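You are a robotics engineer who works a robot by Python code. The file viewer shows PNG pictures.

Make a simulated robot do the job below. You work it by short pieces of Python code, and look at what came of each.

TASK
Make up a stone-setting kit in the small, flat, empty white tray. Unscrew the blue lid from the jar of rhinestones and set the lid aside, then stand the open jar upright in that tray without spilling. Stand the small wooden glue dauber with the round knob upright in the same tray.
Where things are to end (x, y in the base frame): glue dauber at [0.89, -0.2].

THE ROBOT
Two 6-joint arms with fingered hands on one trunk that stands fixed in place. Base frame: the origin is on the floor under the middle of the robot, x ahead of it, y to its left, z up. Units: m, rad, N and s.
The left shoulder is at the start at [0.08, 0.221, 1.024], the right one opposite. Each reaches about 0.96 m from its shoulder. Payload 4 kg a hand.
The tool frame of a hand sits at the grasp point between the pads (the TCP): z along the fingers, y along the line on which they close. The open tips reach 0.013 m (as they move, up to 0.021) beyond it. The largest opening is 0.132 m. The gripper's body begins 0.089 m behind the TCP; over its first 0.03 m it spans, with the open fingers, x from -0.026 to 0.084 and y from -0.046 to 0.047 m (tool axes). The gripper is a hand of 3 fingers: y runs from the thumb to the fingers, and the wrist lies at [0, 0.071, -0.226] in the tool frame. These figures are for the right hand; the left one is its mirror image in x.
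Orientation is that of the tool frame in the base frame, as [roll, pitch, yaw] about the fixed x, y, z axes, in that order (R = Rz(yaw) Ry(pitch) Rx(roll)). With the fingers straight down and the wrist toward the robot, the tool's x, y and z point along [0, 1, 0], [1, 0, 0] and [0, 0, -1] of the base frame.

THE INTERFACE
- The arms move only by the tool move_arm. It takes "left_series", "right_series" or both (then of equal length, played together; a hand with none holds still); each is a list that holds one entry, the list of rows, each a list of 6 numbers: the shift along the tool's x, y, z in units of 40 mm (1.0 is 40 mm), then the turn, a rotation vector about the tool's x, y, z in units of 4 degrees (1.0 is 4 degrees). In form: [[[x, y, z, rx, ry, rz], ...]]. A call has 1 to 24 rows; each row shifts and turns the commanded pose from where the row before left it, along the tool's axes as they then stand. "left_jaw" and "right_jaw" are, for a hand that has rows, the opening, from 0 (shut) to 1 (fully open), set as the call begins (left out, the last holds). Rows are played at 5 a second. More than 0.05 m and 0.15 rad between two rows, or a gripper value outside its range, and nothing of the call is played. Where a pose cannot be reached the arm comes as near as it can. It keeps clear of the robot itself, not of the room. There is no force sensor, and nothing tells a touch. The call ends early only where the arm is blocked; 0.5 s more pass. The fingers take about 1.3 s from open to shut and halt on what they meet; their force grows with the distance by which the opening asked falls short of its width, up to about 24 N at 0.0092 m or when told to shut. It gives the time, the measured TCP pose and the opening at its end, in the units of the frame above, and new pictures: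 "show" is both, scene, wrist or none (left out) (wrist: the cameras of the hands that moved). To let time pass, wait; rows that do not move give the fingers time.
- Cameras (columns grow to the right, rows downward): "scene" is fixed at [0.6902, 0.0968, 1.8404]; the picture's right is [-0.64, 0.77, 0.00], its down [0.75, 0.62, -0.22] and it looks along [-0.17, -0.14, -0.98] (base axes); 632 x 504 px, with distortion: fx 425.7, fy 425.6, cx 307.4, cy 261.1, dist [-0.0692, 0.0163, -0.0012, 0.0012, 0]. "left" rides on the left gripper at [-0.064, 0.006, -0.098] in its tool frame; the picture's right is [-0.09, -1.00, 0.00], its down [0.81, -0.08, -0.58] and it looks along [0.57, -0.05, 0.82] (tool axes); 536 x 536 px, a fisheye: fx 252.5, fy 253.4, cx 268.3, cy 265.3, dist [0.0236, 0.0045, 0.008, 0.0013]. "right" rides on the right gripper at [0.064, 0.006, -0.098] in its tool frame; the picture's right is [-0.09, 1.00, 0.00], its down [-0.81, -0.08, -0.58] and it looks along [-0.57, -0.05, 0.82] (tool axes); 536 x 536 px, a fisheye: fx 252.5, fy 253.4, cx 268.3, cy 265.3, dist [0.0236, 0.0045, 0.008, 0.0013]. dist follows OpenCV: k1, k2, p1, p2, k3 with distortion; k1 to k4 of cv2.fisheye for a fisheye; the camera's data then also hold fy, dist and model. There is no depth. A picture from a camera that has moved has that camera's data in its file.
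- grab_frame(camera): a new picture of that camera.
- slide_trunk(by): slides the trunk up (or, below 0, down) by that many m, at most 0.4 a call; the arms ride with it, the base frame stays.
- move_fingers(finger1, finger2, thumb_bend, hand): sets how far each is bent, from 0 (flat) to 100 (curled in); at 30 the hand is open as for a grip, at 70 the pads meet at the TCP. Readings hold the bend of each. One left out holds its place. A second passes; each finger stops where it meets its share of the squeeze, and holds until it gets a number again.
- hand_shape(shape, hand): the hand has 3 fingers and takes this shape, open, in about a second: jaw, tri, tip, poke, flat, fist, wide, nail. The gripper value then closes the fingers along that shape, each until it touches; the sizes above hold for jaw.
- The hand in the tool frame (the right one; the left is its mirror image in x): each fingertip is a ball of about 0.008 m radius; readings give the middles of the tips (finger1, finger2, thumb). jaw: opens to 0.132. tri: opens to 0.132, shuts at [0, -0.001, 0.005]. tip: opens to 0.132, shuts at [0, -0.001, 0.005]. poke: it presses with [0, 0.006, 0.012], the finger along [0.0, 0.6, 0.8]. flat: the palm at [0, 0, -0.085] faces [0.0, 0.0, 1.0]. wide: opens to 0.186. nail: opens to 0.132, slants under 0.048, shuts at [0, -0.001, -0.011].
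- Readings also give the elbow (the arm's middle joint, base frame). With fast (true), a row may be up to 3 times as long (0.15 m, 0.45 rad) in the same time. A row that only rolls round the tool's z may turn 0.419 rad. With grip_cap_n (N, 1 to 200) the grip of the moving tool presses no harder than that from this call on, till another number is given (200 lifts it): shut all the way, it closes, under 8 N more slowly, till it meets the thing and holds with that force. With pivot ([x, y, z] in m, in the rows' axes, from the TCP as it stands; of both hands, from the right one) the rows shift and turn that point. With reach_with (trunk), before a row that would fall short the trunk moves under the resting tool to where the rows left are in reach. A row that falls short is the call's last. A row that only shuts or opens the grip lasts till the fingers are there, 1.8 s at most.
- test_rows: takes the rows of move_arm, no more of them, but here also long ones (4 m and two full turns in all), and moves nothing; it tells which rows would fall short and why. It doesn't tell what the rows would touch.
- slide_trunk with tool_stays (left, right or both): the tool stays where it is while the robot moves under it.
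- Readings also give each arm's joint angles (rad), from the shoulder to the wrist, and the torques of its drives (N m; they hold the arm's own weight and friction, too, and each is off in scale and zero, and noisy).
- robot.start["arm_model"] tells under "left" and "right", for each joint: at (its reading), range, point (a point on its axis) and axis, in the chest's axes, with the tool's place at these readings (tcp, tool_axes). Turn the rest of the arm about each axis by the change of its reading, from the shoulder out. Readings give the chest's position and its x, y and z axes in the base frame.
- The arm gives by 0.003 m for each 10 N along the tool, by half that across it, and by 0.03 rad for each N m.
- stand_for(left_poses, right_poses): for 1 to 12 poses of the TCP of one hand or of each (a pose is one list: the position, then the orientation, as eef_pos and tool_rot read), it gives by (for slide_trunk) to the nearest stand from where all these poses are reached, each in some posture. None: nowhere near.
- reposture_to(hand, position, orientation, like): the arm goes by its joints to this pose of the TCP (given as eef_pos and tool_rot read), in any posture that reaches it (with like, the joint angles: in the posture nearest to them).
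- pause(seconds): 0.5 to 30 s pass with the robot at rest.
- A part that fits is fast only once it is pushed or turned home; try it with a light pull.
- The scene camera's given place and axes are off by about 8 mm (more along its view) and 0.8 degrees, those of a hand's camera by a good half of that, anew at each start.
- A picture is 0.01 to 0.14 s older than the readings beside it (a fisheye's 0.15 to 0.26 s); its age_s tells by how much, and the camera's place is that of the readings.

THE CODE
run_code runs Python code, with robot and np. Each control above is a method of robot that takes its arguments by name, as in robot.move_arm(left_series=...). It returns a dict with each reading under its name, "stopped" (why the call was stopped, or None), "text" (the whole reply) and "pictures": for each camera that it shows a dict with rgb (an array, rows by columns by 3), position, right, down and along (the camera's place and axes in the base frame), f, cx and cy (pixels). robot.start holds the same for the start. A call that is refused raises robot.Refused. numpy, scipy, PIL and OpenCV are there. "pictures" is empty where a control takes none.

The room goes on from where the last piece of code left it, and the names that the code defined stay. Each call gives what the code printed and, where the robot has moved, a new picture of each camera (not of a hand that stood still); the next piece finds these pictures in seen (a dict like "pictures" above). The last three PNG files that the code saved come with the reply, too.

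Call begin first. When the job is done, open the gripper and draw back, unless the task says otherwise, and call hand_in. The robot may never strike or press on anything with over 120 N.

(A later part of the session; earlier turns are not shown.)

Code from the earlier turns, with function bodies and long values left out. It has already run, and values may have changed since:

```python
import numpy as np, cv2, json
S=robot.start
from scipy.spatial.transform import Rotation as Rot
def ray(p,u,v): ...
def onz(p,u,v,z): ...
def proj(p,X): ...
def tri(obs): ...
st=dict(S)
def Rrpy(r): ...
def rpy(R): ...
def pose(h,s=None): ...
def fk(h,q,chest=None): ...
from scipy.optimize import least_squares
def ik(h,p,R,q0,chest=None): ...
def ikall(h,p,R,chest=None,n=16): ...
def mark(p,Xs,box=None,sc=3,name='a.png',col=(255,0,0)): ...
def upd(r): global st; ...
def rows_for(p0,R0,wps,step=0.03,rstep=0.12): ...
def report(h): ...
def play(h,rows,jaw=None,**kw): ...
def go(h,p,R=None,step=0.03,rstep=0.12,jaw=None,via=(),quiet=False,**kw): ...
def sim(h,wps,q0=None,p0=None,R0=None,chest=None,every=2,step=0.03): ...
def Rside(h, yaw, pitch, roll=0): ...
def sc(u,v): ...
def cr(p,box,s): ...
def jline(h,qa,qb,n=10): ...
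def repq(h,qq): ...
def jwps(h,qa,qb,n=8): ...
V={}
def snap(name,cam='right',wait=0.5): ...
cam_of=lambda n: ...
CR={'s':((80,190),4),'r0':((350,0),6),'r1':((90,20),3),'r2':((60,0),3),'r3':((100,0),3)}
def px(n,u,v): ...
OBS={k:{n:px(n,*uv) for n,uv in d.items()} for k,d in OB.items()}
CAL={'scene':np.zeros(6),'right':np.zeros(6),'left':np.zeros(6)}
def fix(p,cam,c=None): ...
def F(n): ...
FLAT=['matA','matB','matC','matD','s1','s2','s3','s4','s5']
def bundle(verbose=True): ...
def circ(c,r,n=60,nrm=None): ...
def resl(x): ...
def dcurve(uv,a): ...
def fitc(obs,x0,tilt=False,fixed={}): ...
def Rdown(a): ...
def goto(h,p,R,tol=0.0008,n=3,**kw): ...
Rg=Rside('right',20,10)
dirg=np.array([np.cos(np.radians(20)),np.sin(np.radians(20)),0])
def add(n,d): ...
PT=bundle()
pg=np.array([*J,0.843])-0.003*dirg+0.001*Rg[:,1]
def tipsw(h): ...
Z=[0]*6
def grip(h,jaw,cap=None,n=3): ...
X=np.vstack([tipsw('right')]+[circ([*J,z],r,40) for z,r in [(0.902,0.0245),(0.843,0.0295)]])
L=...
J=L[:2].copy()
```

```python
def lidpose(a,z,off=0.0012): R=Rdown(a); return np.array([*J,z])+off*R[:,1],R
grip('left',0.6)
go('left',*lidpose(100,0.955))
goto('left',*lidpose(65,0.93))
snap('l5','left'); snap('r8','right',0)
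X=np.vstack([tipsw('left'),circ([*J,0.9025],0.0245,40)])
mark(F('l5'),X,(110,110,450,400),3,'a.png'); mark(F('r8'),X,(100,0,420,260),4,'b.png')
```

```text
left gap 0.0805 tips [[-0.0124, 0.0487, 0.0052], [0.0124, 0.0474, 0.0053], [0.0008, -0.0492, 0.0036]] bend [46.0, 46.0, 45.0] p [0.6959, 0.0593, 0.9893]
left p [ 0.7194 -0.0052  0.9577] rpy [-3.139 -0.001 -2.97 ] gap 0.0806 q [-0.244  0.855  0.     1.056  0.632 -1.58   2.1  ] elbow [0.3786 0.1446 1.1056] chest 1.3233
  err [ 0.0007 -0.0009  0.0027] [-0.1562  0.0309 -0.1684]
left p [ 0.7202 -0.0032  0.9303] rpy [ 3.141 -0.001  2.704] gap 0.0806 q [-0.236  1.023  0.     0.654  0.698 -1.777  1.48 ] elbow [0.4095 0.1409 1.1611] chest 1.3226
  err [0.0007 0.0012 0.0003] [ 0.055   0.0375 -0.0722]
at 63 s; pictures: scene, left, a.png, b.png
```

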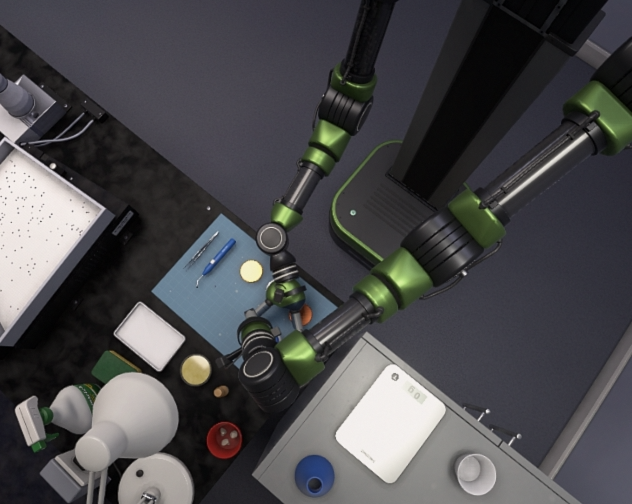

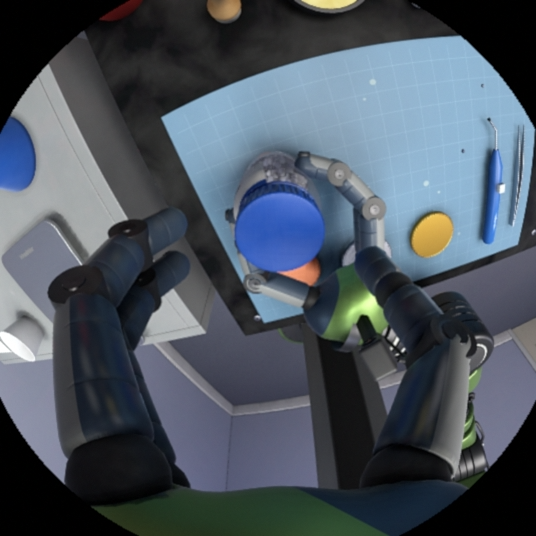

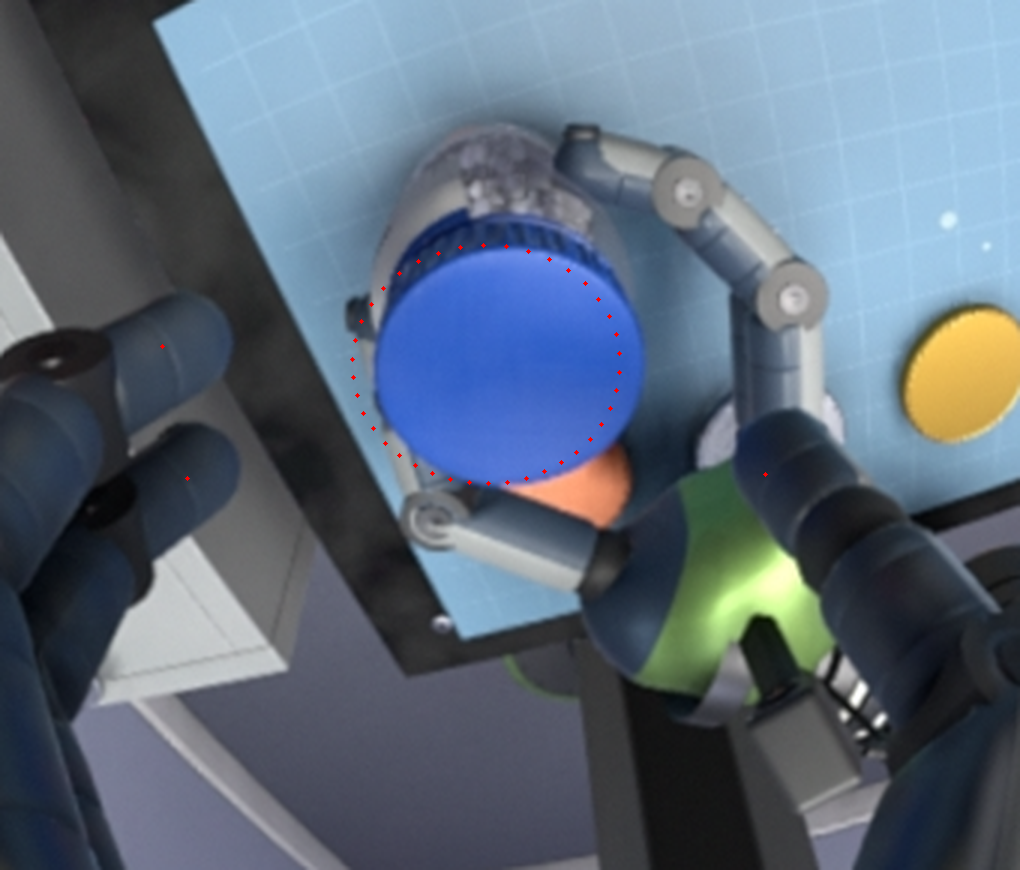

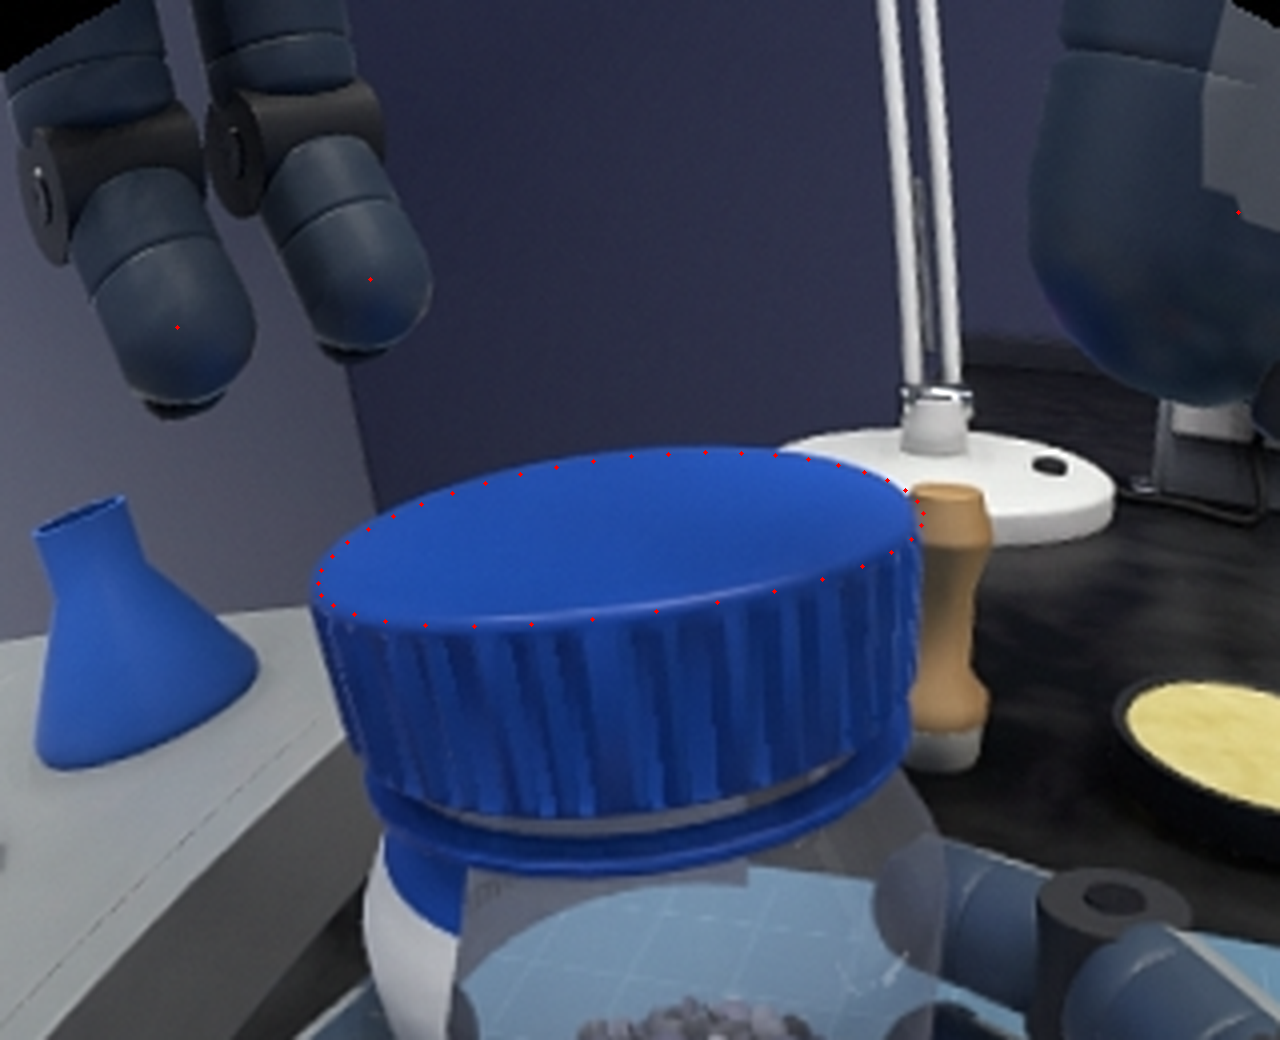

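```python
CR['l5']=((140,20),3); mark(F('l5'),np.array([PT[k] for k in ['matB','matC','matD','s1','s2','s5','dark','penbtn','knob']]),(140,20,536,350),3,'a.png')
mark(F('l5'),tipsw('left'),(100,190,440,320),4,'b.png')
mark(F('r6'),None,(100,190,440,320),4,'c.png')
```

```text
at 63 s; pictures: a.png, b.png, c.png
```

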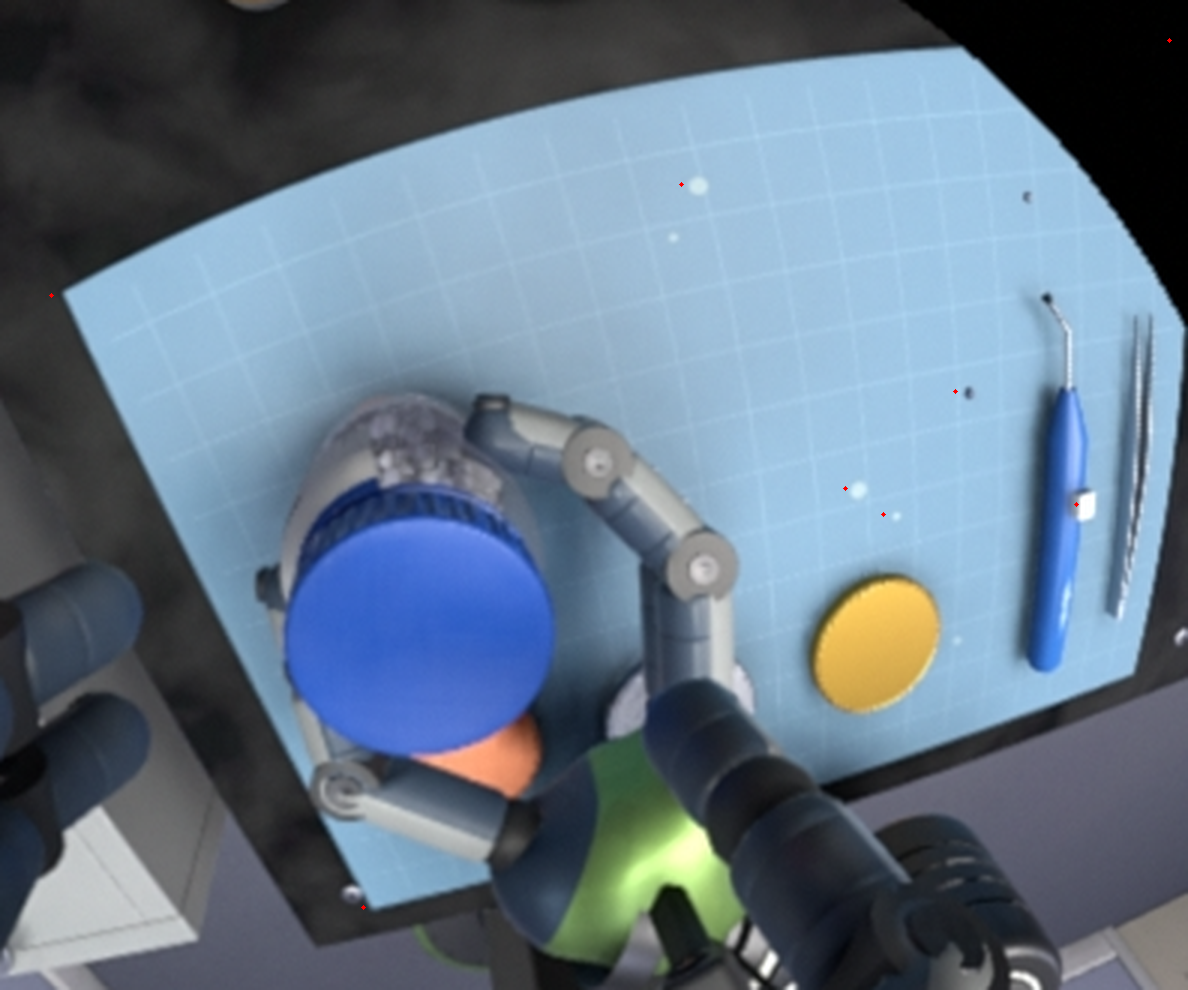

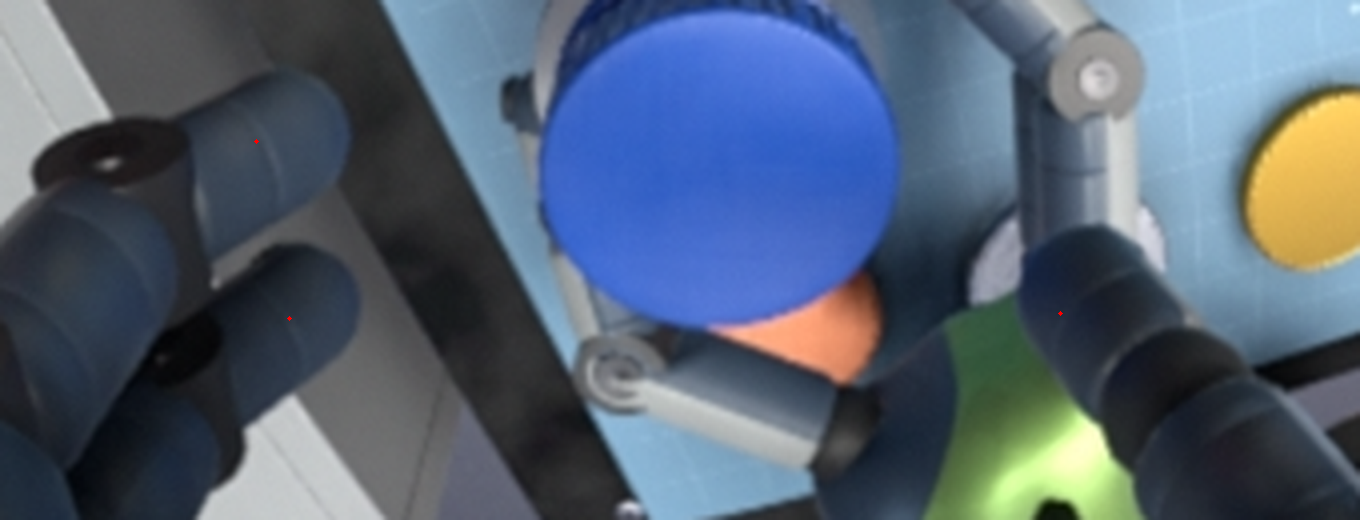

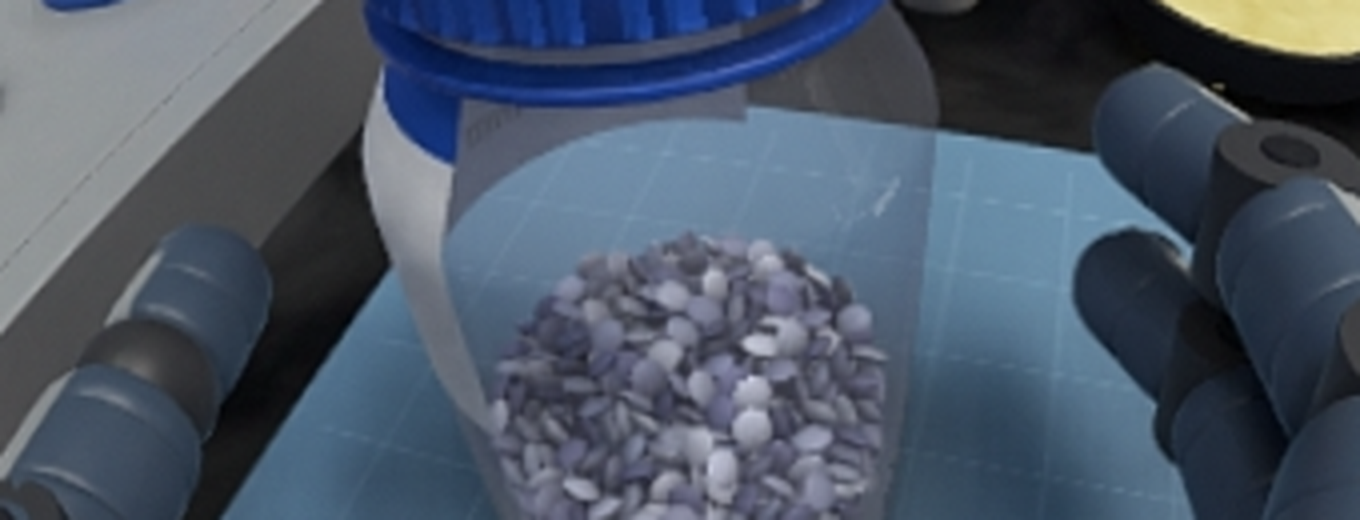

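```python
add('l5',{'matC':(62,292),'matB':(370,910),'matA':(1135,675),'s1':(698,186),'s2':(857,490),'s5':(896,517),'dark':(969,393),'penbtn':(1086,505)})
PT=bundle()
L=fitc({'l4':[(377,590),(400,670),(470,720),(540,730),(640,690),(705,600),(715,540),(680,450),(580,409),(480,428),(410,495)],'r7':[(298,440),(340,460),(420,468),(520,463),(640,444),(720,417),(753,388),(720,352),(620,335),(500,342),(380,375)],
'l5':[(287,640),(310,700),(360,742),(410,754),(480,738),(535,690),(554,630),(535,572),(480,528),(420,517),(350,535),(305,580)]},[0.719,-0.004,0.902,0.0245])
X=np.vstack([tipsw('left'),circ(L[:3],0.0245,40)])
mark(F('l5'),X,(110,110,450,400),3,'a.png')
```

```text
{'scene': array([-0.0014, -0.0018,  0.0135,  0.0085, -0.0054,  0.0015]), 'right': array([-0.0003, -0.0004, -0.0015, -0.004 ,  0.0041, -0.0025]), 'left': array([-0.0021,  0.0006,  0.0035,  0.0001,  0.0043, -0.0075])} zmat 0.8038431665759995 rms 0.6476366762975723
matC [0.808  0.0664 0.8036] {'s': [0.2, -0.3], 'r0': [-0.3, 0.1], 'r3': [0.8, -0.2], 'l2': [-0.4, -0.2], 'r5': [0.6, -0.9], 'l5': [-0.1, 0.3]}
matD [ 0.8097 -0.3138  0.8038] {'s': [-0.3, 0.1], 'r1': [-0.6, -0.3], 'r2': [0.2, 0.2], 'l2': [-0.2, 0.2]}
matB [0.5486 0.0654 0.804 ] {'s': [-0.1, 0.2], 'r0': [-0.0, -0.3], 'r3': [-0.2, 0.2], 'l2': [0.1, -0.1], 'l5': [0.3, -0.4]}
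matA [ 0.5491 -0.3147  0.8039] {'s': [-0.1, -0.2], 'r1': [0.2, -0.2], 'l5': [-0.6, 0.1]}
s1 [ 0.7777 -0.1124  0.804 ] {'s': [0.0, -0.2], 'r0': [-0.1, 0.1], 'r1': [0.3, -0.3], 'r2': [-0.3, -0.1], 'r3': [0.9, -0.1], 'l2': [0.2, 0.1], 'r4': [-0.6, 0.8], 'l5': [-0.3, -0.1]}
s2 [ 0.674  -0.1504  0.8039] {'s': [0.0, 0.1], 'r0': [-0.1, 0.2], 'r1': [0.0, -0.2], 'r2': [-0.2, 0.2], 'r3': [0.7, -0.2], 'l2': [-0.1, -0.2], 'l1': [0.1, -0.0], 'l5': [-0.1, 0.1]}
s3 [ 0.6661 -0.0862  0.8038] {'s': [-0.0, -0.2], 'r0': [0.0, 0.3], 'r1': [0.0, -0.3], 'r2': [-0.2, 0.3], 'r3': [1.1, -0.3], 'l2': [0.0, -0.2], 'l1': [0.1, 0.2], 'r4': [-1.0, 0.9], 'r5': [0.0, -0.4]}
s4 [ 0.6527 -0.0181  0.8037] {'s': [-0.2, -0.2], 'r0': [0.0, 0.1], 'r1': [0.4, -0.0], 'r3': [1.2, -0.1], 'l2': [0.1, -0.2], 'l1': [0.2, 0.3], 'r4': [-1.0, 1.0], 'r5': [-0.3, -0.5]}
s5 [ 0.6608 -0.1659  0.8039] {'s': [0.1, 0.0], 'r1': [-0.2, -0.2], 'r2': [-0.1, 0.2], 'r3': [1.2, -0.0], 'l2': [-0.0, -0.1], 'l5': [-0.3, -0.2]}
dark [ 0.6991 -0.1988  0.8044] {'s': [0.0, 0.4], 'r1': [0.1, -0.2], 'r2': [0.2, 0.1], 'l1': [0.3, 0.3], 'l5': [-0.2, 0.2]}
lampbtn [ 1.1233 -0.0424  0.8234] {'s': [-0.2, -0.1], 'r1': [-0.0, 0.1], 'r2': [0.0, 0.1], 'r3': [0.2, -0.3], 'r4': [-0.7, -0.0], 'r5': [0.1, 0.2]}
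penbtn [ 0.6577 -0.2392  0.8246] {'s': [0.4, 0.3], 'r1': [0.1, -0.1], 'r2': [0.2, -0.1], 'l5': [-0.1, 0.1]}
knob [ 0.869  -0.0191  0.8693] {'s': [0.0, -0.9], 'r1': [-0.1, -0.4], 'r2': [-0.5, -0.2], 'r3': [1.1, 0.4], 'l2': [0.5, -0.1], 'r4': [-0.6, 0.7], 'r5': [-0.1, 0.0]}
lid [ 0.717  -0.0036  0.9037] {'s': [-0.2, 0.3], 'r0': [0.0, -0.1], 'r3': [0.6, -0.3], 'l2': [0.2, 0.2], 'r4': [-1.9, 0.5]}
trayNR [ 0.8454 -0.3143  0.8121] {'s': [-0.2, -0.2], 'r1': [-0.4, -0.3], 'r2': [0.1, 0.3]}
trayNL [ 0.839  -0.1674  0.8091] {'s': [0.2, 0.6], 'r1': [-0.1, -0.1], 'r2': [-0.1, 0.5], 'r3': [1.0, -0.3]}
trayFL [ 0.9324 -0.1624  0.8138] {'s': [0.2, 0.3], 'r1': [0.0, 0.1], 'r2': [0.1, 0.4], 'r3': [0.2, -0.6]}
trayFR [ 0.9406 -0.3101  0.8131] {'s': [-0.2, -0.1], 'r1': [-0.9, -0.1], 'r2': [0.2, 0.2]}
dish [ 0.8746 -0.0987  0.8147] {'s': [0.1, -0.1], 'r0': [-0.2, 0.4], 'r1': [-0.2, -0.2], 'r2': [-0.2, -0.2], 'r3': [0.5, -0.0], 'l2': [0.4, 0.0], 'r4': [-0.7, 1.1]}
orange [0.6185 0.0062 0.8093] {'s': [0.1, 0.0], 'r0': [0.1, -0.1], 'r3': [0.1, 0.0]}
[ 0.715  -0.0061  0.9053  0.024 ] [0.4 0.  0.1 0.3 0.1 0.2 0.1 0.7 0.  0.2 0.7 1.8 0.1 0.4 0.7 0.4 0.8 1.7 0.6 0.8 0.7 0.  0.7 1.5 0.6 0.3 0.8 0.3 0.9 1.  0.8 0.3 0.2 0.8]
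at 63 s; pictures: a.png
```

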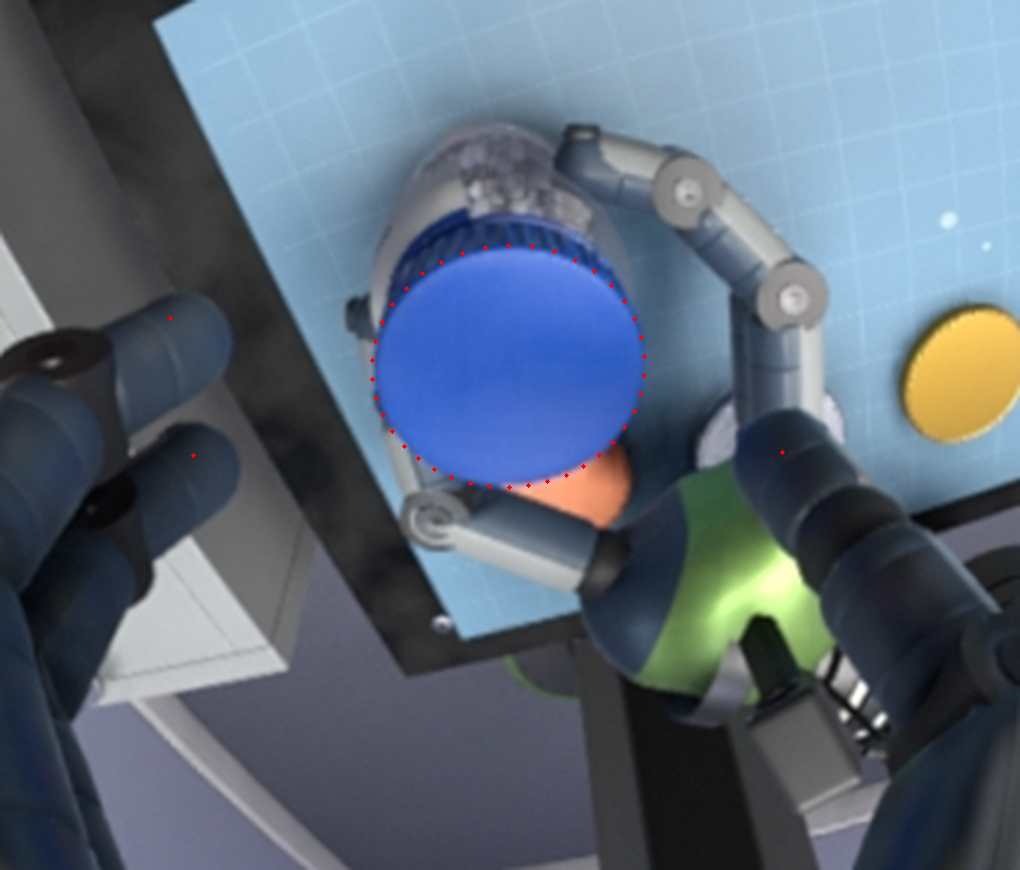

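```python
def tool_of(n,h):
    # tool pose implied by a picture's nominal camera pose
    ref={'left':S['pictures']['left'],'right':S['pictures']['right']}[h]; p,R=pose(h,S)
    B0=np.array([ref['right'],ref['down'],ref['along']]).T; Bt=R.T@B0; ct=R.T@(ref['position']-p)
    v=V[n]; B=np.array([v['right'],v['down'],v['along']]).T; Rn=Rot.from_matrix(B@Bt.T).as_matrix()
    return v['position']-Rn@ct,Rn
def o4(u,v): return (100+(u+.5)/4-.5,190+(v+.5)/4-.5)
KN=[]
p,R=tool_of('l5','left'); print(p,pose('left')[0])
tl=[[-0.012,0.048,0.005],[0.012,0.048,0.005],[0,-0.0492,0.004]]
for t,uv in zip(tl,[(284,136),(299,303),(1090,292)]): KN.append(('l5',p+R@np.array(t),o4(*uv),1.2))
CR['r8']=((100,0),4)
for t,uv in zip(tl[:2],[(366,284),(180,332)]): KN.append(('r8',p+R@np.array(t),px('r8',*uv),2.0))
p,R=tool_of('r6','right')
for t,uv in zip([[0.012,0.060,0.005],[-0.012,0.060,0.005],[0,-0.0612,0.004]],[(1159,129),(1133,290),(208,288)]): KN.append(('r6',p+R@np.array(t),o4(*uv),1.2))
CR['r6']=((80,0),3)
add('r6',{'lampbtn':(848,349),'knob':(772,367),'dish':(1003,561),'trayFL':(1132,530)})
add('r8',{'lampbtn':(1050,465),'knob':(948,489)})
DV={}
def F(n): 
    p=fix(V[n],cam_of(n)); return fix(p,None,DV[n]) if n in DV else p
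def bundle(verbose=True):
    names=list(OBS); X0=np.array([tri([(F(n),*uv) for n,uv in OBS[k].items()])[0] for k in names])
    views=sorted(set(n for d in OBS.values() for n in d)|set(k[0] for k in KN)); hv=[n for n in views if n[0]!='s']; nv=len(hv)
    def res(x):
        cal={'scene':x[:6],'right':x[6:12],'left':x[12:18]}; dv=dict(zip(hv,x[19:19+6*nv].reshape(-1,6))); X=x[19+6*nv:].reshape(-1,3); r=[]
        C0={n:fix(V[n],cam_of(n),cal[cam_of(n)]) for n in views}
        C={n:(fix(C0[n],None,dv[n]) if n in dv else C0[n]) for n in views}
        for n in views:
            ks=[i for i,k in enumerate(names) if n in OBS[k]]
            if ks: r+=list(((proj(C[n],X[ks])-np.array([OBS[names[i]][n] for i in ks]))/0.4).ravel())
        for k,Xk in zip(names,X):
            if k in FLAT: r.append((Xk[2]-x[18])/0.0005)
        for n,Xk,uv,sg in KN: r+=list((proj(C0[n],Xk)[0]-uv)/sg)
        for d in dv.values(): r+=list(d[:3]/0.0005)+list(d[3:]/0.002)
        r+=list(x[:3]/0.007)+list(x[3:6]/0.01)+list(x[6:9]/0.003)+list(x[9:12]/0.006)+list(x[12:15]/0.003)+list(x[15:18]/0.006)
        return np.array(r)
    s=least_squares(res,np.r_[CAL['scene'],CAL['right'],CAL['left'],0.8,np.zeros(6*nv),X0.ravel()],loss='soft_l1',x_scale=0.002,max_nfev=25)
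    CAL['scene'],CAL['right'],CAL['left']=s.x[:6],s.x[6:12],s.x[12:18]
    DV.update(zip(hv,s.x[19:19+6*nv].reshape(-1,6)))
    P=dict(zip(names,s.x[19+6*nv:].reshape(-1,3)))
    print(CAL,'zmat',s.x[18],'rms',np.sqrt(np.mean(s.fun**2)))
    for n in hv: print(n,DV[n])
    print([np.round(proj(fix(V[n],cam_of(n)),Xk)[0]-uv,1).tolist() for n,Xk,uv,sg in KN])
    if verbose:
        for k in names: print(k,P[k])
    return P
PT=bundle()
DV['l4']=DV['l2']; DV['r7']=DV['r6']
lidobs={'l4':[(377,590),(400,670),(470,720),(540,730),(640,690),(705,600),(715,540),(680,450),(580,409),(480,428),(410,495)],'r7':[(298,440),(340,460),(420,468),(520,463),(640,444),(720,417),(753,388),(720,352),(620,335),(500,342),(380,375)],
'l5':[(287,640),(310,700),(360,742),(410,754),(480,738),(535,690),(554,630),(535,572),(480,528),(420,517),(350,535),(305,580)]}
L=fitc(lidobs,[0.719,-0.004,0.902,0.0245])
```

```text
[ 0.7194 -0.0013  0.93  ] [ 0.7201 -0.0032  0.9302]
{'scene': array([-0.0001, -0.0011,  0.0133,  0.0079, -0.0068,  0.0026]), 'right': array([ 0.0002,  0.0008, -0.0008, -0.0017,  0.0029, -0.0023]), 'left': array([-0.0037, -0.0002,  0.0033,  0.0036,  0.0045, -0.0057])} zmat 0.8020703856275567 rms 0.5839890841548913
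l1 [ 0.0002  0.0001 -0.0001 -0.0008  0.0026 -0.0003]
l2 [ 0.001   0.0001 -0.0001  0.0007  0.0011  0.0003]
l5 [ 0.0002 -0.      0.0008  0.0001 -0.0002 -0.0007]
r0 [-0.     -0.     -0.0001  0.0002 -0.0001 -0.0002]
r1 [ 0.0001 -0.0001  0.0001  0.0007  0.0001 -0.0008]
r2 [ 0.0001 -0.0001 -0.0002 -0.0001  0.      0.0008]
r3 [ 0.0002 -0.0001 -0.0003  0.0008  0.0019 -0.0002]
r4 [-0.001   0.0005  0.     -0.0005 -0.0011 -0.0001]
r5 [-0.0004 -0.0006  0.0002  0.0005 -0.0003  0.0011]
r6 [-0.      0.      0.0003 -0.0005 -0.0008 -0.0007]
r8 [-0.0001  0.0001  0.0001 -0.0008 -0.0007 -0.0002]
[[-2.0, -1.6], [-0.7, 0.1], [-2.5, 0.5], [0.5, -0.1], [0.2, -0.1], [1.3, -0.4], [0.5, 0.4], [0.4, 1.0]]
matC [0.8098 0.0672 0.802 ]
matD [ 0.8111 -0.3143  0.8021]
matB [0.5494 0.0663 0.802 ]
matA [ 0.5499 -0.3148  0.8022]
s1 [ 0.7791 -0.1121  0.8022]
s2 [ 0.6749 -0.1504  0.8021]
s3 [ 0.6669 -0.0858  0.802 ]
s4 [ 0.6537 -0.0174  0.8019]
s5 [ 0.6618 -0.1657  0.8021]
dark [ 0.7001 -0.1988  0.8026]
lampbtn [ 1.1247 -0.0421  0.8233]
penbtn [ 0.6584 -0.2393  0.8227]
knob [ 0.8704 -0.0184  0.8687]
lid [ 0.7179 -0.0033  0.9021]
trayNR [ 0.8466 -0.3146  0.8108]
trayNL [ 0.8398 -0.1675  0.8085]
trayFL [ 0.9335 -0.1629  0.8127]
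trayFR [ 0.942  -0.3103  0.8122]
dish [ 0.8762 -0.0986  0.8136]
orange [0.6198 0.0062 0.8068]
[ 0.7158 -0.0055  0.9035  0.0242] [0.5 0.  0.1 0.5 0.4 0.1 0.2 0.5 0.5 0.3 1.  1.3 0.3 0.5 0.9 0.8 0.1 0.3 1.1 1.1 0.9 0.1 0.1 0.8 0.2 0.2 1.1 1.2 0.3 0.2 0.1 0.2 0.2 0.3]
at 63 s; pictures: none, as the robot has not moved
```

```python
for h,n in (('left','l5'),('right','r8')):
    p,R=pose(h,S); v=S['pictures'][h]; print('start',R.T@(v['position']-p),R.T@v['right'],R.T@v['along'])
    p,R=pose(h); v=V[n]; print('now  ',R.T@(v['position']-p),R.T@v['right'],R.T@v['along'])
    for i in range(3):
        r=robot.grab_frame(camera=h); v=r['pictures'][h]; print('   ',v['position'],[k for k in r if 'eef' in k])
for i in range(3):
    upd(robot.pause(seconds=0.5)); print(st['left_eef_pos'],st['left_tool_rot'],st['right_eef_pos'])
```

```text
start [-0.064   0.0044 -0.0972] [-0.0946 -0.9955 -0.0009] [ 0.5728 -0.0552  0.8179]
now   [-0.0622  0.0055 -0.0973] [-0.0922 -0.9957  0.0003] [ 0.5702 -0.0525  0.8199]
    [ 0.7788 -0.0248  1.0274] []
    [ 0.7788 -0.0248  1.0274] []
    [ 0.7788 -0.0248  1.0274] []
start [ 0.0645  0.0054 -0.0967] [-0.0951  0.9955 -0.0012] [-0.5731 -0.0538  0.8177]
now   [ 0.0652  0.0042 -0.0983] [-0.09    0.9959  0.0012] [-0.5736 -0.0528  0.8176]
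    [ 0.6404 -0.0382  0.9249] []
    [ 0.6404 -0.0382  0.9249] []
    [ 0.6404 -0.0382  0.9249] []
[0.7202, -0.0032, 0.9302] [3.14, -0.001, 2.704] [0.7191, -0.0055, 0.8433]
[0.7202, -0.0032, 0.9302] [3.14, -0.001, 2.704] [0.7191, -0.0055, 0.8433]
[0.7201, -0.0032, 0.9302] [3.14, -0.001, 2.704] [0.7191, -0.0055, 0.8433]
at 65 s; pictures: scene
```

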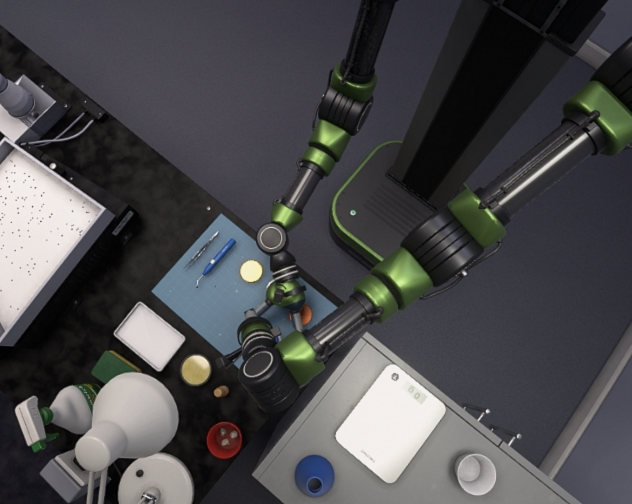

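```python
def tool_of(v,h):
    if isinstance(v,str): v=V[v]
    s=1 if h=='right' else -1
    rt=np.array([-0.093,s*0.9957,0]); al=np.array([-s*0.573,-0.0535,0.818]); Bt=np.array([rt,np.cross(al,rt),al]).T
    B=np.array([v['right'],v['down'],v['along']]).T; Rn=Rot.from_matrix(B@Bt.T).as_matrix()
    return v['position']-Rn@np.array([s*0.064,0.006,-0.098]),Rn
KN=[]
p,R=tool_of('l5','left'); print(p,rpy(R))
for t,uv in zip(tl,[(284,136),(299,303),(1090,292)]): KN.append(('l5',p+R@np.array(t),o4(*uv),1.2))
for t,uv in zip(tl[:2],[(366,284),(180,332)]): KN.append(('r8',p+R@np.array(t),px('r8',*uv),2.5))
p,R=tool_of('r6','right'); print(p,rpy(R))
for t,uv in zip([[0.012,0.060,0.005],[-0.012,0.060,0.005],[0,-0.0612,0.004]],[(1159,129),(1133,290),(208,288)]): KN.append(('r6',p+R@np.array(t),o4(*uv),1.2))
PT=bundle(False); DV['l4']=DV['l2']; DV['r7']=DV['r6']
L=fitc(lidobs,[0.719,-0.004,0.902,0.0245]); J=L[:2].copy()
p,R=lidpose(65,0.903)
go('left',p,R,step=0.01)
snap('l6','left'); snap('r9','right',0); print(tool_of('l6','left')[0])
X=np.vstack([tipsw('left'),circ(L[:3],0.0245,40)])
mark(F('l6'),X,(110,150,450,400),3,'a.png'); mark(F('r9'),X,(100,0,420,260),4,'b.png')
```

```text
[ 0.7186 -0.003   0.9292] [3.1394 0.0024 2.7032]
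[ 0.7183 -0.0036  0.8446] [ 3.1309 -1.3917  0.3547]
{'scene': array([-0.    , -0.0005,  0.0157,  0.008 , -0.0074,  0.0028]), 'right': array([-0.    ,  0.    , -0.    , -0.0025,  0.0035, -0.0017]), 'left': array([-0.0025, -0.0006,  0.0038,  0.003 ,  0.0042, -0.0061])} zmat 0.8023627408610008 rms 0.539468313914367
l1 [ 0.0001  0.0001 -0.0001 -0.001   0.0017 -0.0002]
l2 [ 0.0005  0.0001 -0.0002  0.0007  0.001   0.0005]
l5 [-0.0002 -0.0001  0.0004  0.0002 -0.0013 -0.0012]
r0 [ 0.0001 -0.     -0.0001  0.0008  0.0004  0.0003]
r1 [ 0.     -0.0001  0.0002  0.0004 -0.0004 -0.0009]
r2 [ 0.     -0.     -0.0003 -0.0005 -0.0003  0.0007]
r3 [ 0.0002 -0.0001 -0.0003  0.0005  0.0022 -0.0006]
r4 [-0.0007  0.0006 -0.     -0.0006 -0.001  -0.0002]
r5 [-0.0002 -0.0005  0.      0.0006  0.0001  0.0009]
r6 [ 0.0001  0.0001  0.0002 -0.0007 -0.0001 -0.0003]
r8 [ 0.0001  0.0002  0.0001 -0.0009 -0.0001  0.0002]
[[-0.7, -1.5], [0.6, 0.1], [-1.5, 0.4], [2.2, 1.2], [1.2, 1.5], [0.3, -0.9], [-0.4, -0.1], [-0.4, 0.1]]
[ 0.7161 -0.0058  0.9037  0.024 ] [0.5 0.  0.1 0.4 0.3 0.  0.3 0.8 0.1 0.1 0.8 1.7 0.2 0.5 0.8 0.5 0.6 1.3 0.7 0.9 0.8 0.1 0.5 1.3 0.5 0.3 0.9 0.6 0.5 0.7 0.5 0.1 0.1 0.7]
left p [ 0.7161 -0.0052  0.9039] rpy [-3.137  0.007  2.713] gap 0.0806 q [-0.237  0.997  0.     0.627  0.696 -1.728  1.45 ] elbow [0.4069 0.143  1.1526] chest 1.3226
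  err [-0.0005 -0.0005  0.0009] [-0.407  -0.2539  0.4425]
[ 0.7155 -0.0036  0.9027]
at 66 s; pictures: scene, left, a.png, b.png
```

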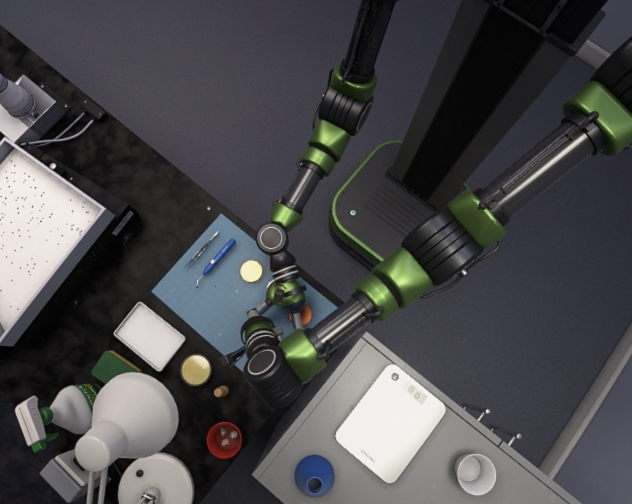

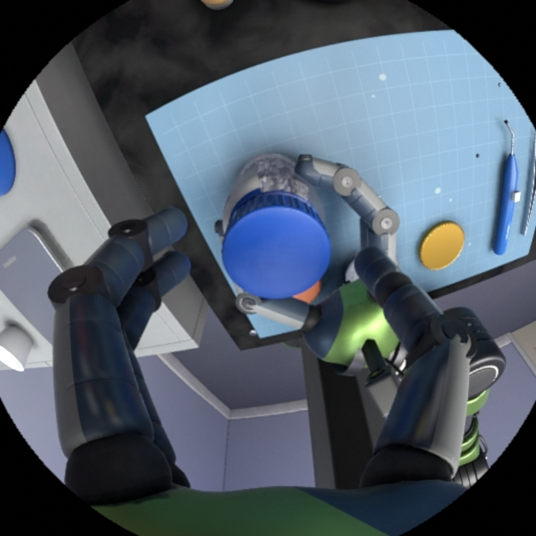

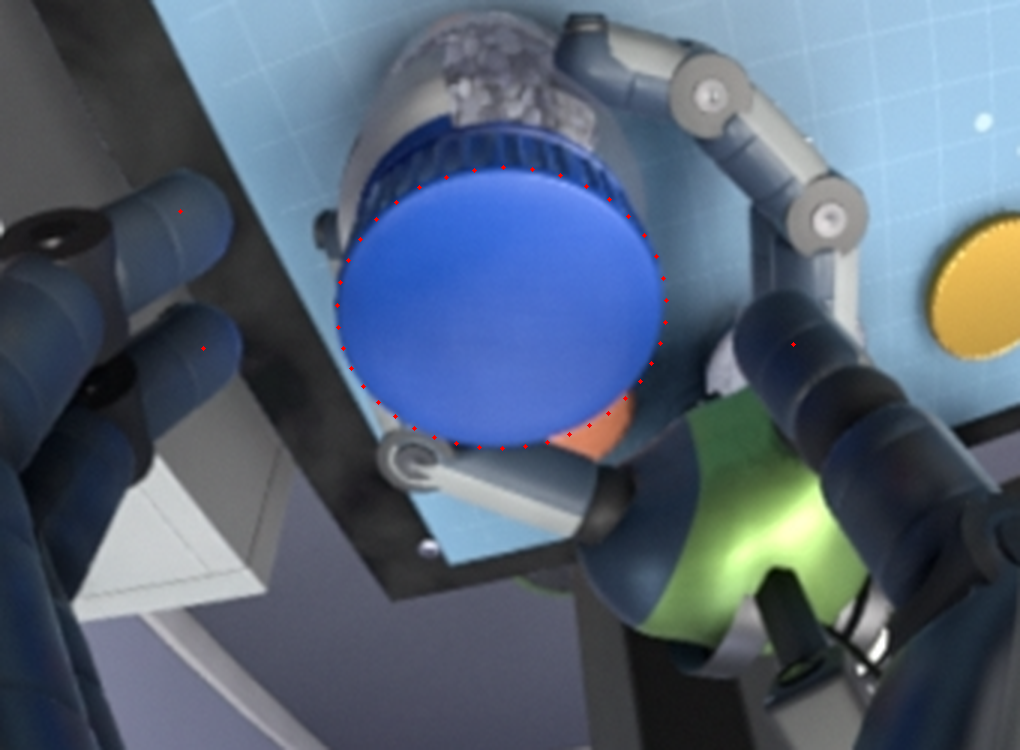

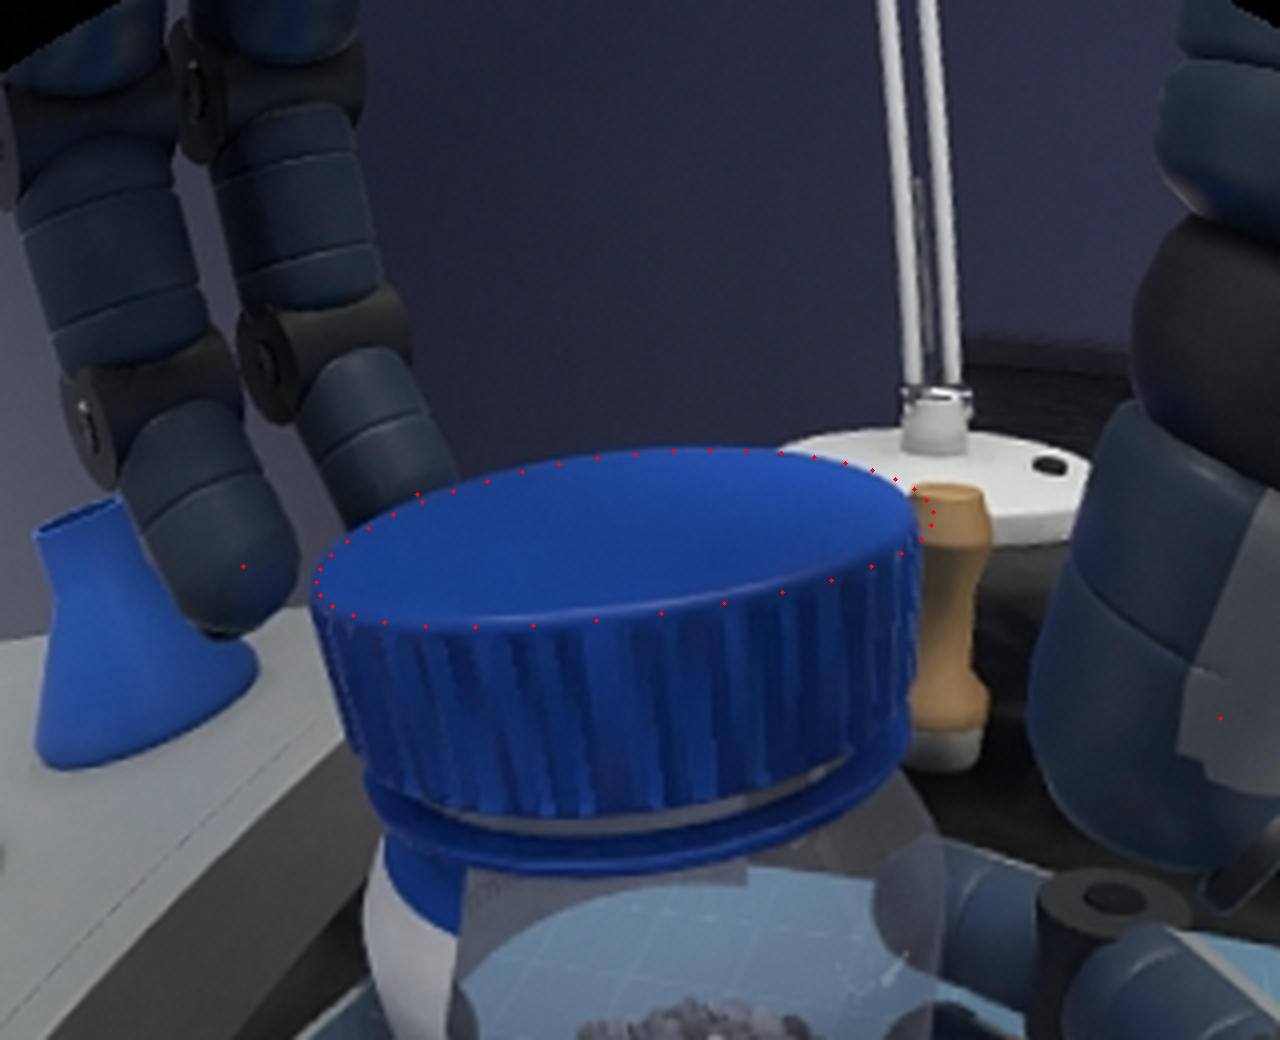

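```python
play('left',[[0,0,0.002/0.04,0,0,0]])
grip('left',0.45)
grip('left',0.0,6,6)
grip('left',0.0,200,4)
snap('l7','left'); snap('r10','right',0); report('left'); report('right'); print(st['left_joint torques'],st['right_joint torques'])
X=np.vstack([tipsw('left'),circ(L[:3],0.0245,40)])
mark(F('l7'),X,(110,150,450,400),3,'a.png'); mark(F('r10'),X,(100,0,420,260),4,'b.png')
```

```text
left gap 0.0595 tips [[-0.0114, 0.037, 0.0051], [0.012, 0.0366, 0.0052], [-0.001, -0.0393, 0.0047]] bend [52.0, 52.0, 52.0] p [0.7156, -0.0049, 0.9019]
left gap 0.0423 tips [[-0.012, 0.0289, 0.0047], [0.0123, 0.0281, 0.0048], [0.0003, -0.031, 0.0042]] bend [57.0, 58.0, 57.0] p [0.7156, -0.0052, 0.9018]
left gap 0.0416 tips [[-0.012, 0.0278, 0.0043], [0.012, 0.0272, 0.0048], [-0.0002, -0.0285, 0.0036]] bend [58.0, 58.0, 57.0] p [0.7155, -0.0051, 0.9015]
left p [ 0.7155 -0.0051  0.9015] rpy [-3.14   0.006  2.71 ] gap 0.0416 q [-0.239  0.998  0.     0.618  0.695 -1.721  1.445] elbow [0.4056 0.1416 1.152 ] chest 1.3226
right p [ 0.7191 -0.0053  0.8434] rpy [ 3.133 -1.388  0.355] gap 0.0504 q [-0.164  0.23   0.     1.213  1.497 -0.88   0.061] elbow [ 0.2008 -0.2014  0.9676] chest 1.3226
[0.2, 26.05, 0.92, 7.84, 0.54, 0.11, 0.02] [0.33, 13.24, -0.52, 7.73, 0.66, 0.29, -0.13]
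at 72 s; pictures: scene, left, a.png, b.png
```

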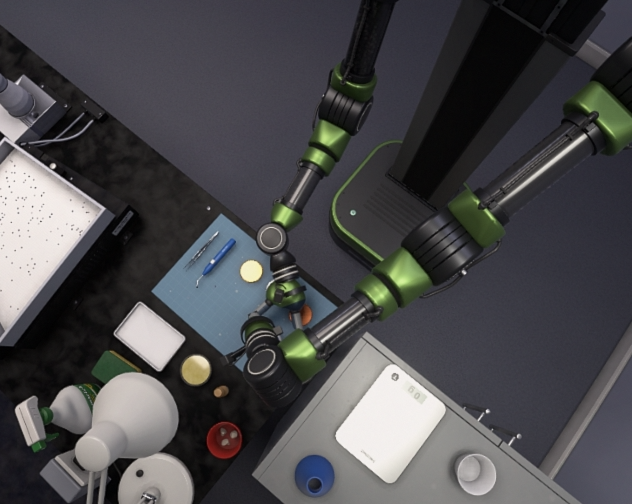

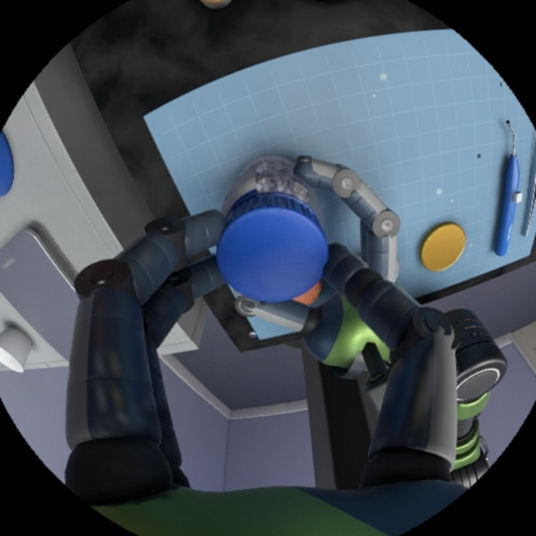

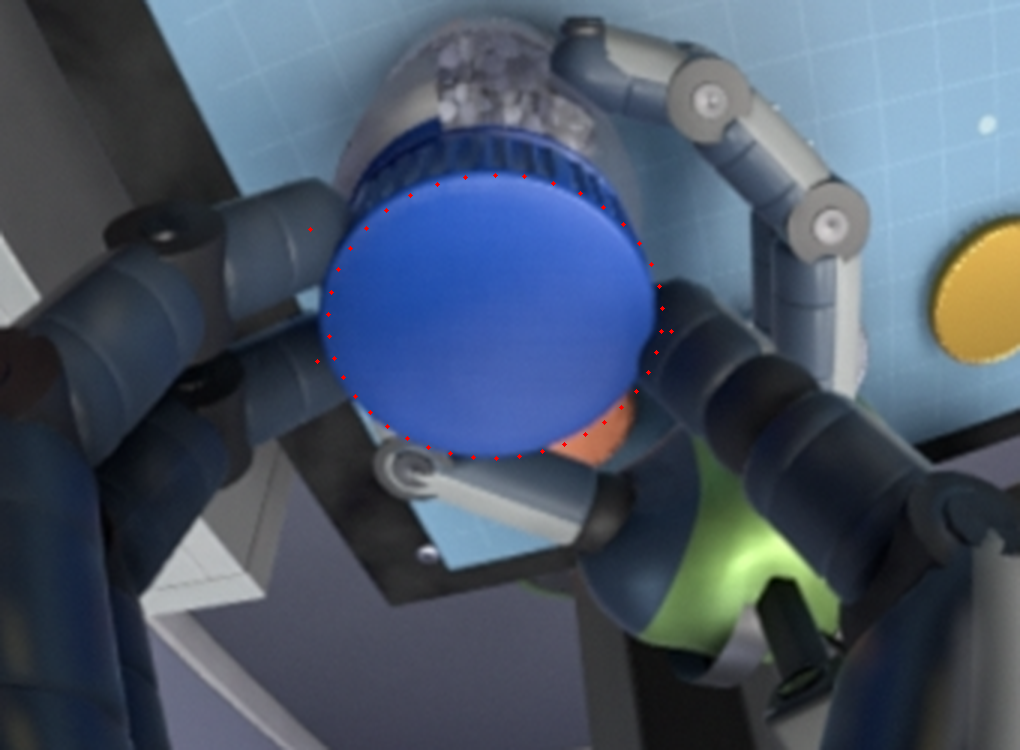

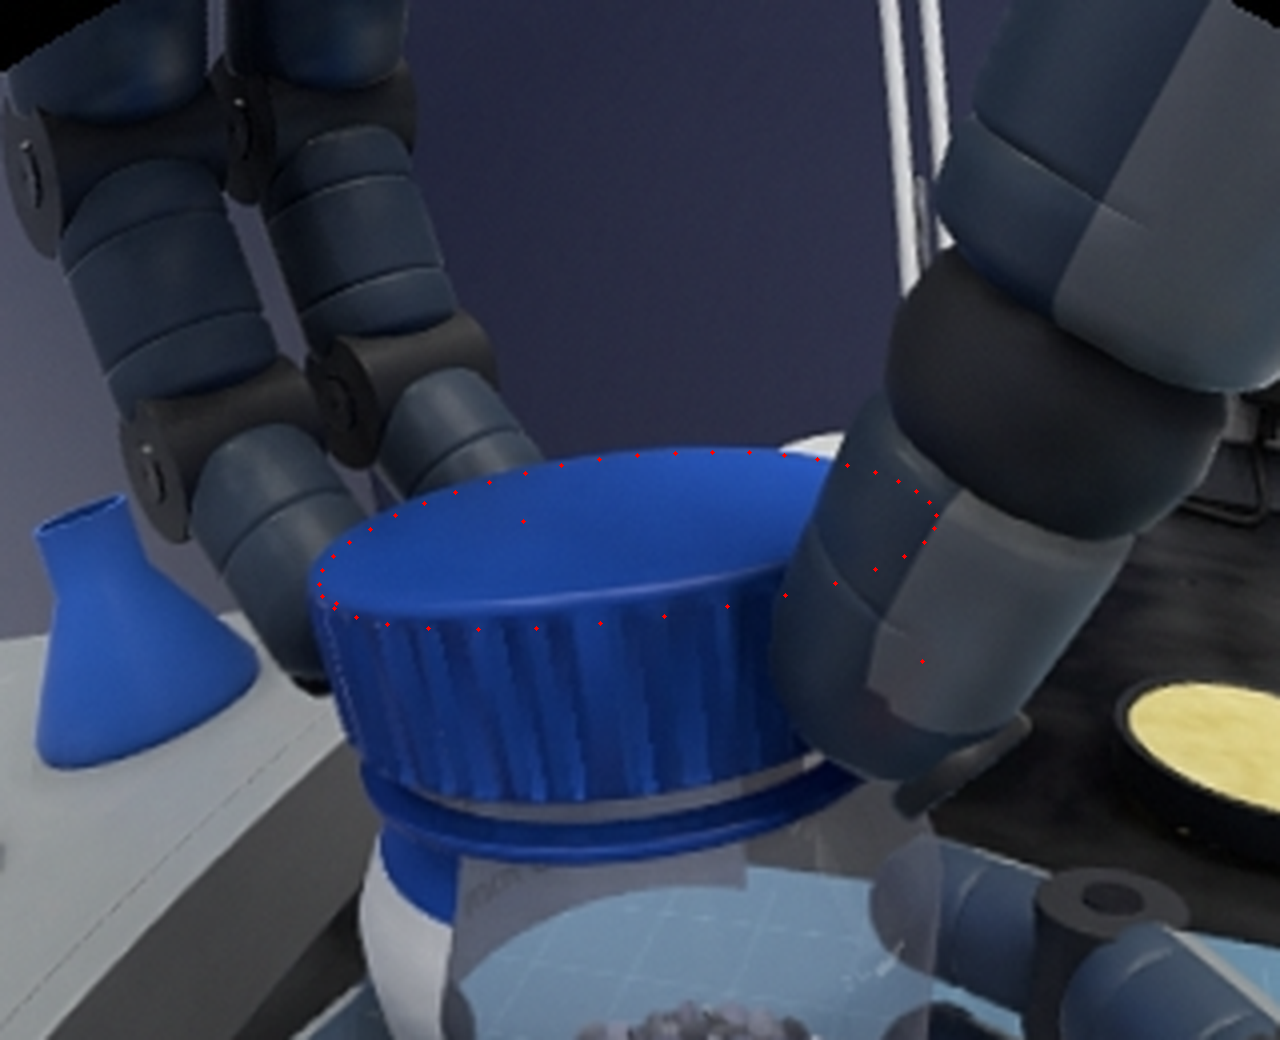

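```python
def turn(deg,n,rise=0.0):
    r=play('left',[[0,0,-rise/n/0.04,0,0,-deg/n/4]]*n,pivot=[0,-0.001,0])
    report('left'); report('right'); print(st['left_joint torques'],st['right_joint torques']); print(st['left_fingertips'],st['right_fingertips'])
def views(n):
    snap('l'+n,'left'); snap('r'+n,'right',0)
    mark(F('l'+n),None,(110,110,450,400),3,'a.png'); mark(F('r'+n),None,(110,40,410,370),3,'b.png')
turn(30,10,0.0002); views('t1')
```

```text
left p [ 0.7128 -0.007   0.9   ] rpy [-3.135  0.002 -3.074] gap 0.0411 q [-0.243  0.82   0.     0.958  0.665 -1.531  1.937] elbow [0.3707 0.1504 1.0976] chest 1.3226
right p [ 0.7173 -0.0035  0.843 ] rpy [ 3.121 -1.393  0.385] gap 0.0492 q [-0.157  0.236  0.     1.204  1.496 -0.908  0.054] elbow [ 0.2026 -0.2017  0.9681] chest 1.3226
[1.82, 22.92, 0.88, 7.92, -0.08, 0.47, 0.7] [2.41, 12.96, -0.52, 7.31, 0.67, 1.49, 0.07]
[[-0.0116, 0.027, 0.0048], [0.0122, 0.0272, 0.0051], [-0.0002, -0.0285, 0.0036]] [[0.0126, 0.0313, 0.0052], [-0.0126, 0.0327, 0.0048], [0.0004, -0.0331, 0.0026]]
at 75 s; pictures: scene, left, a.png, b.png
```

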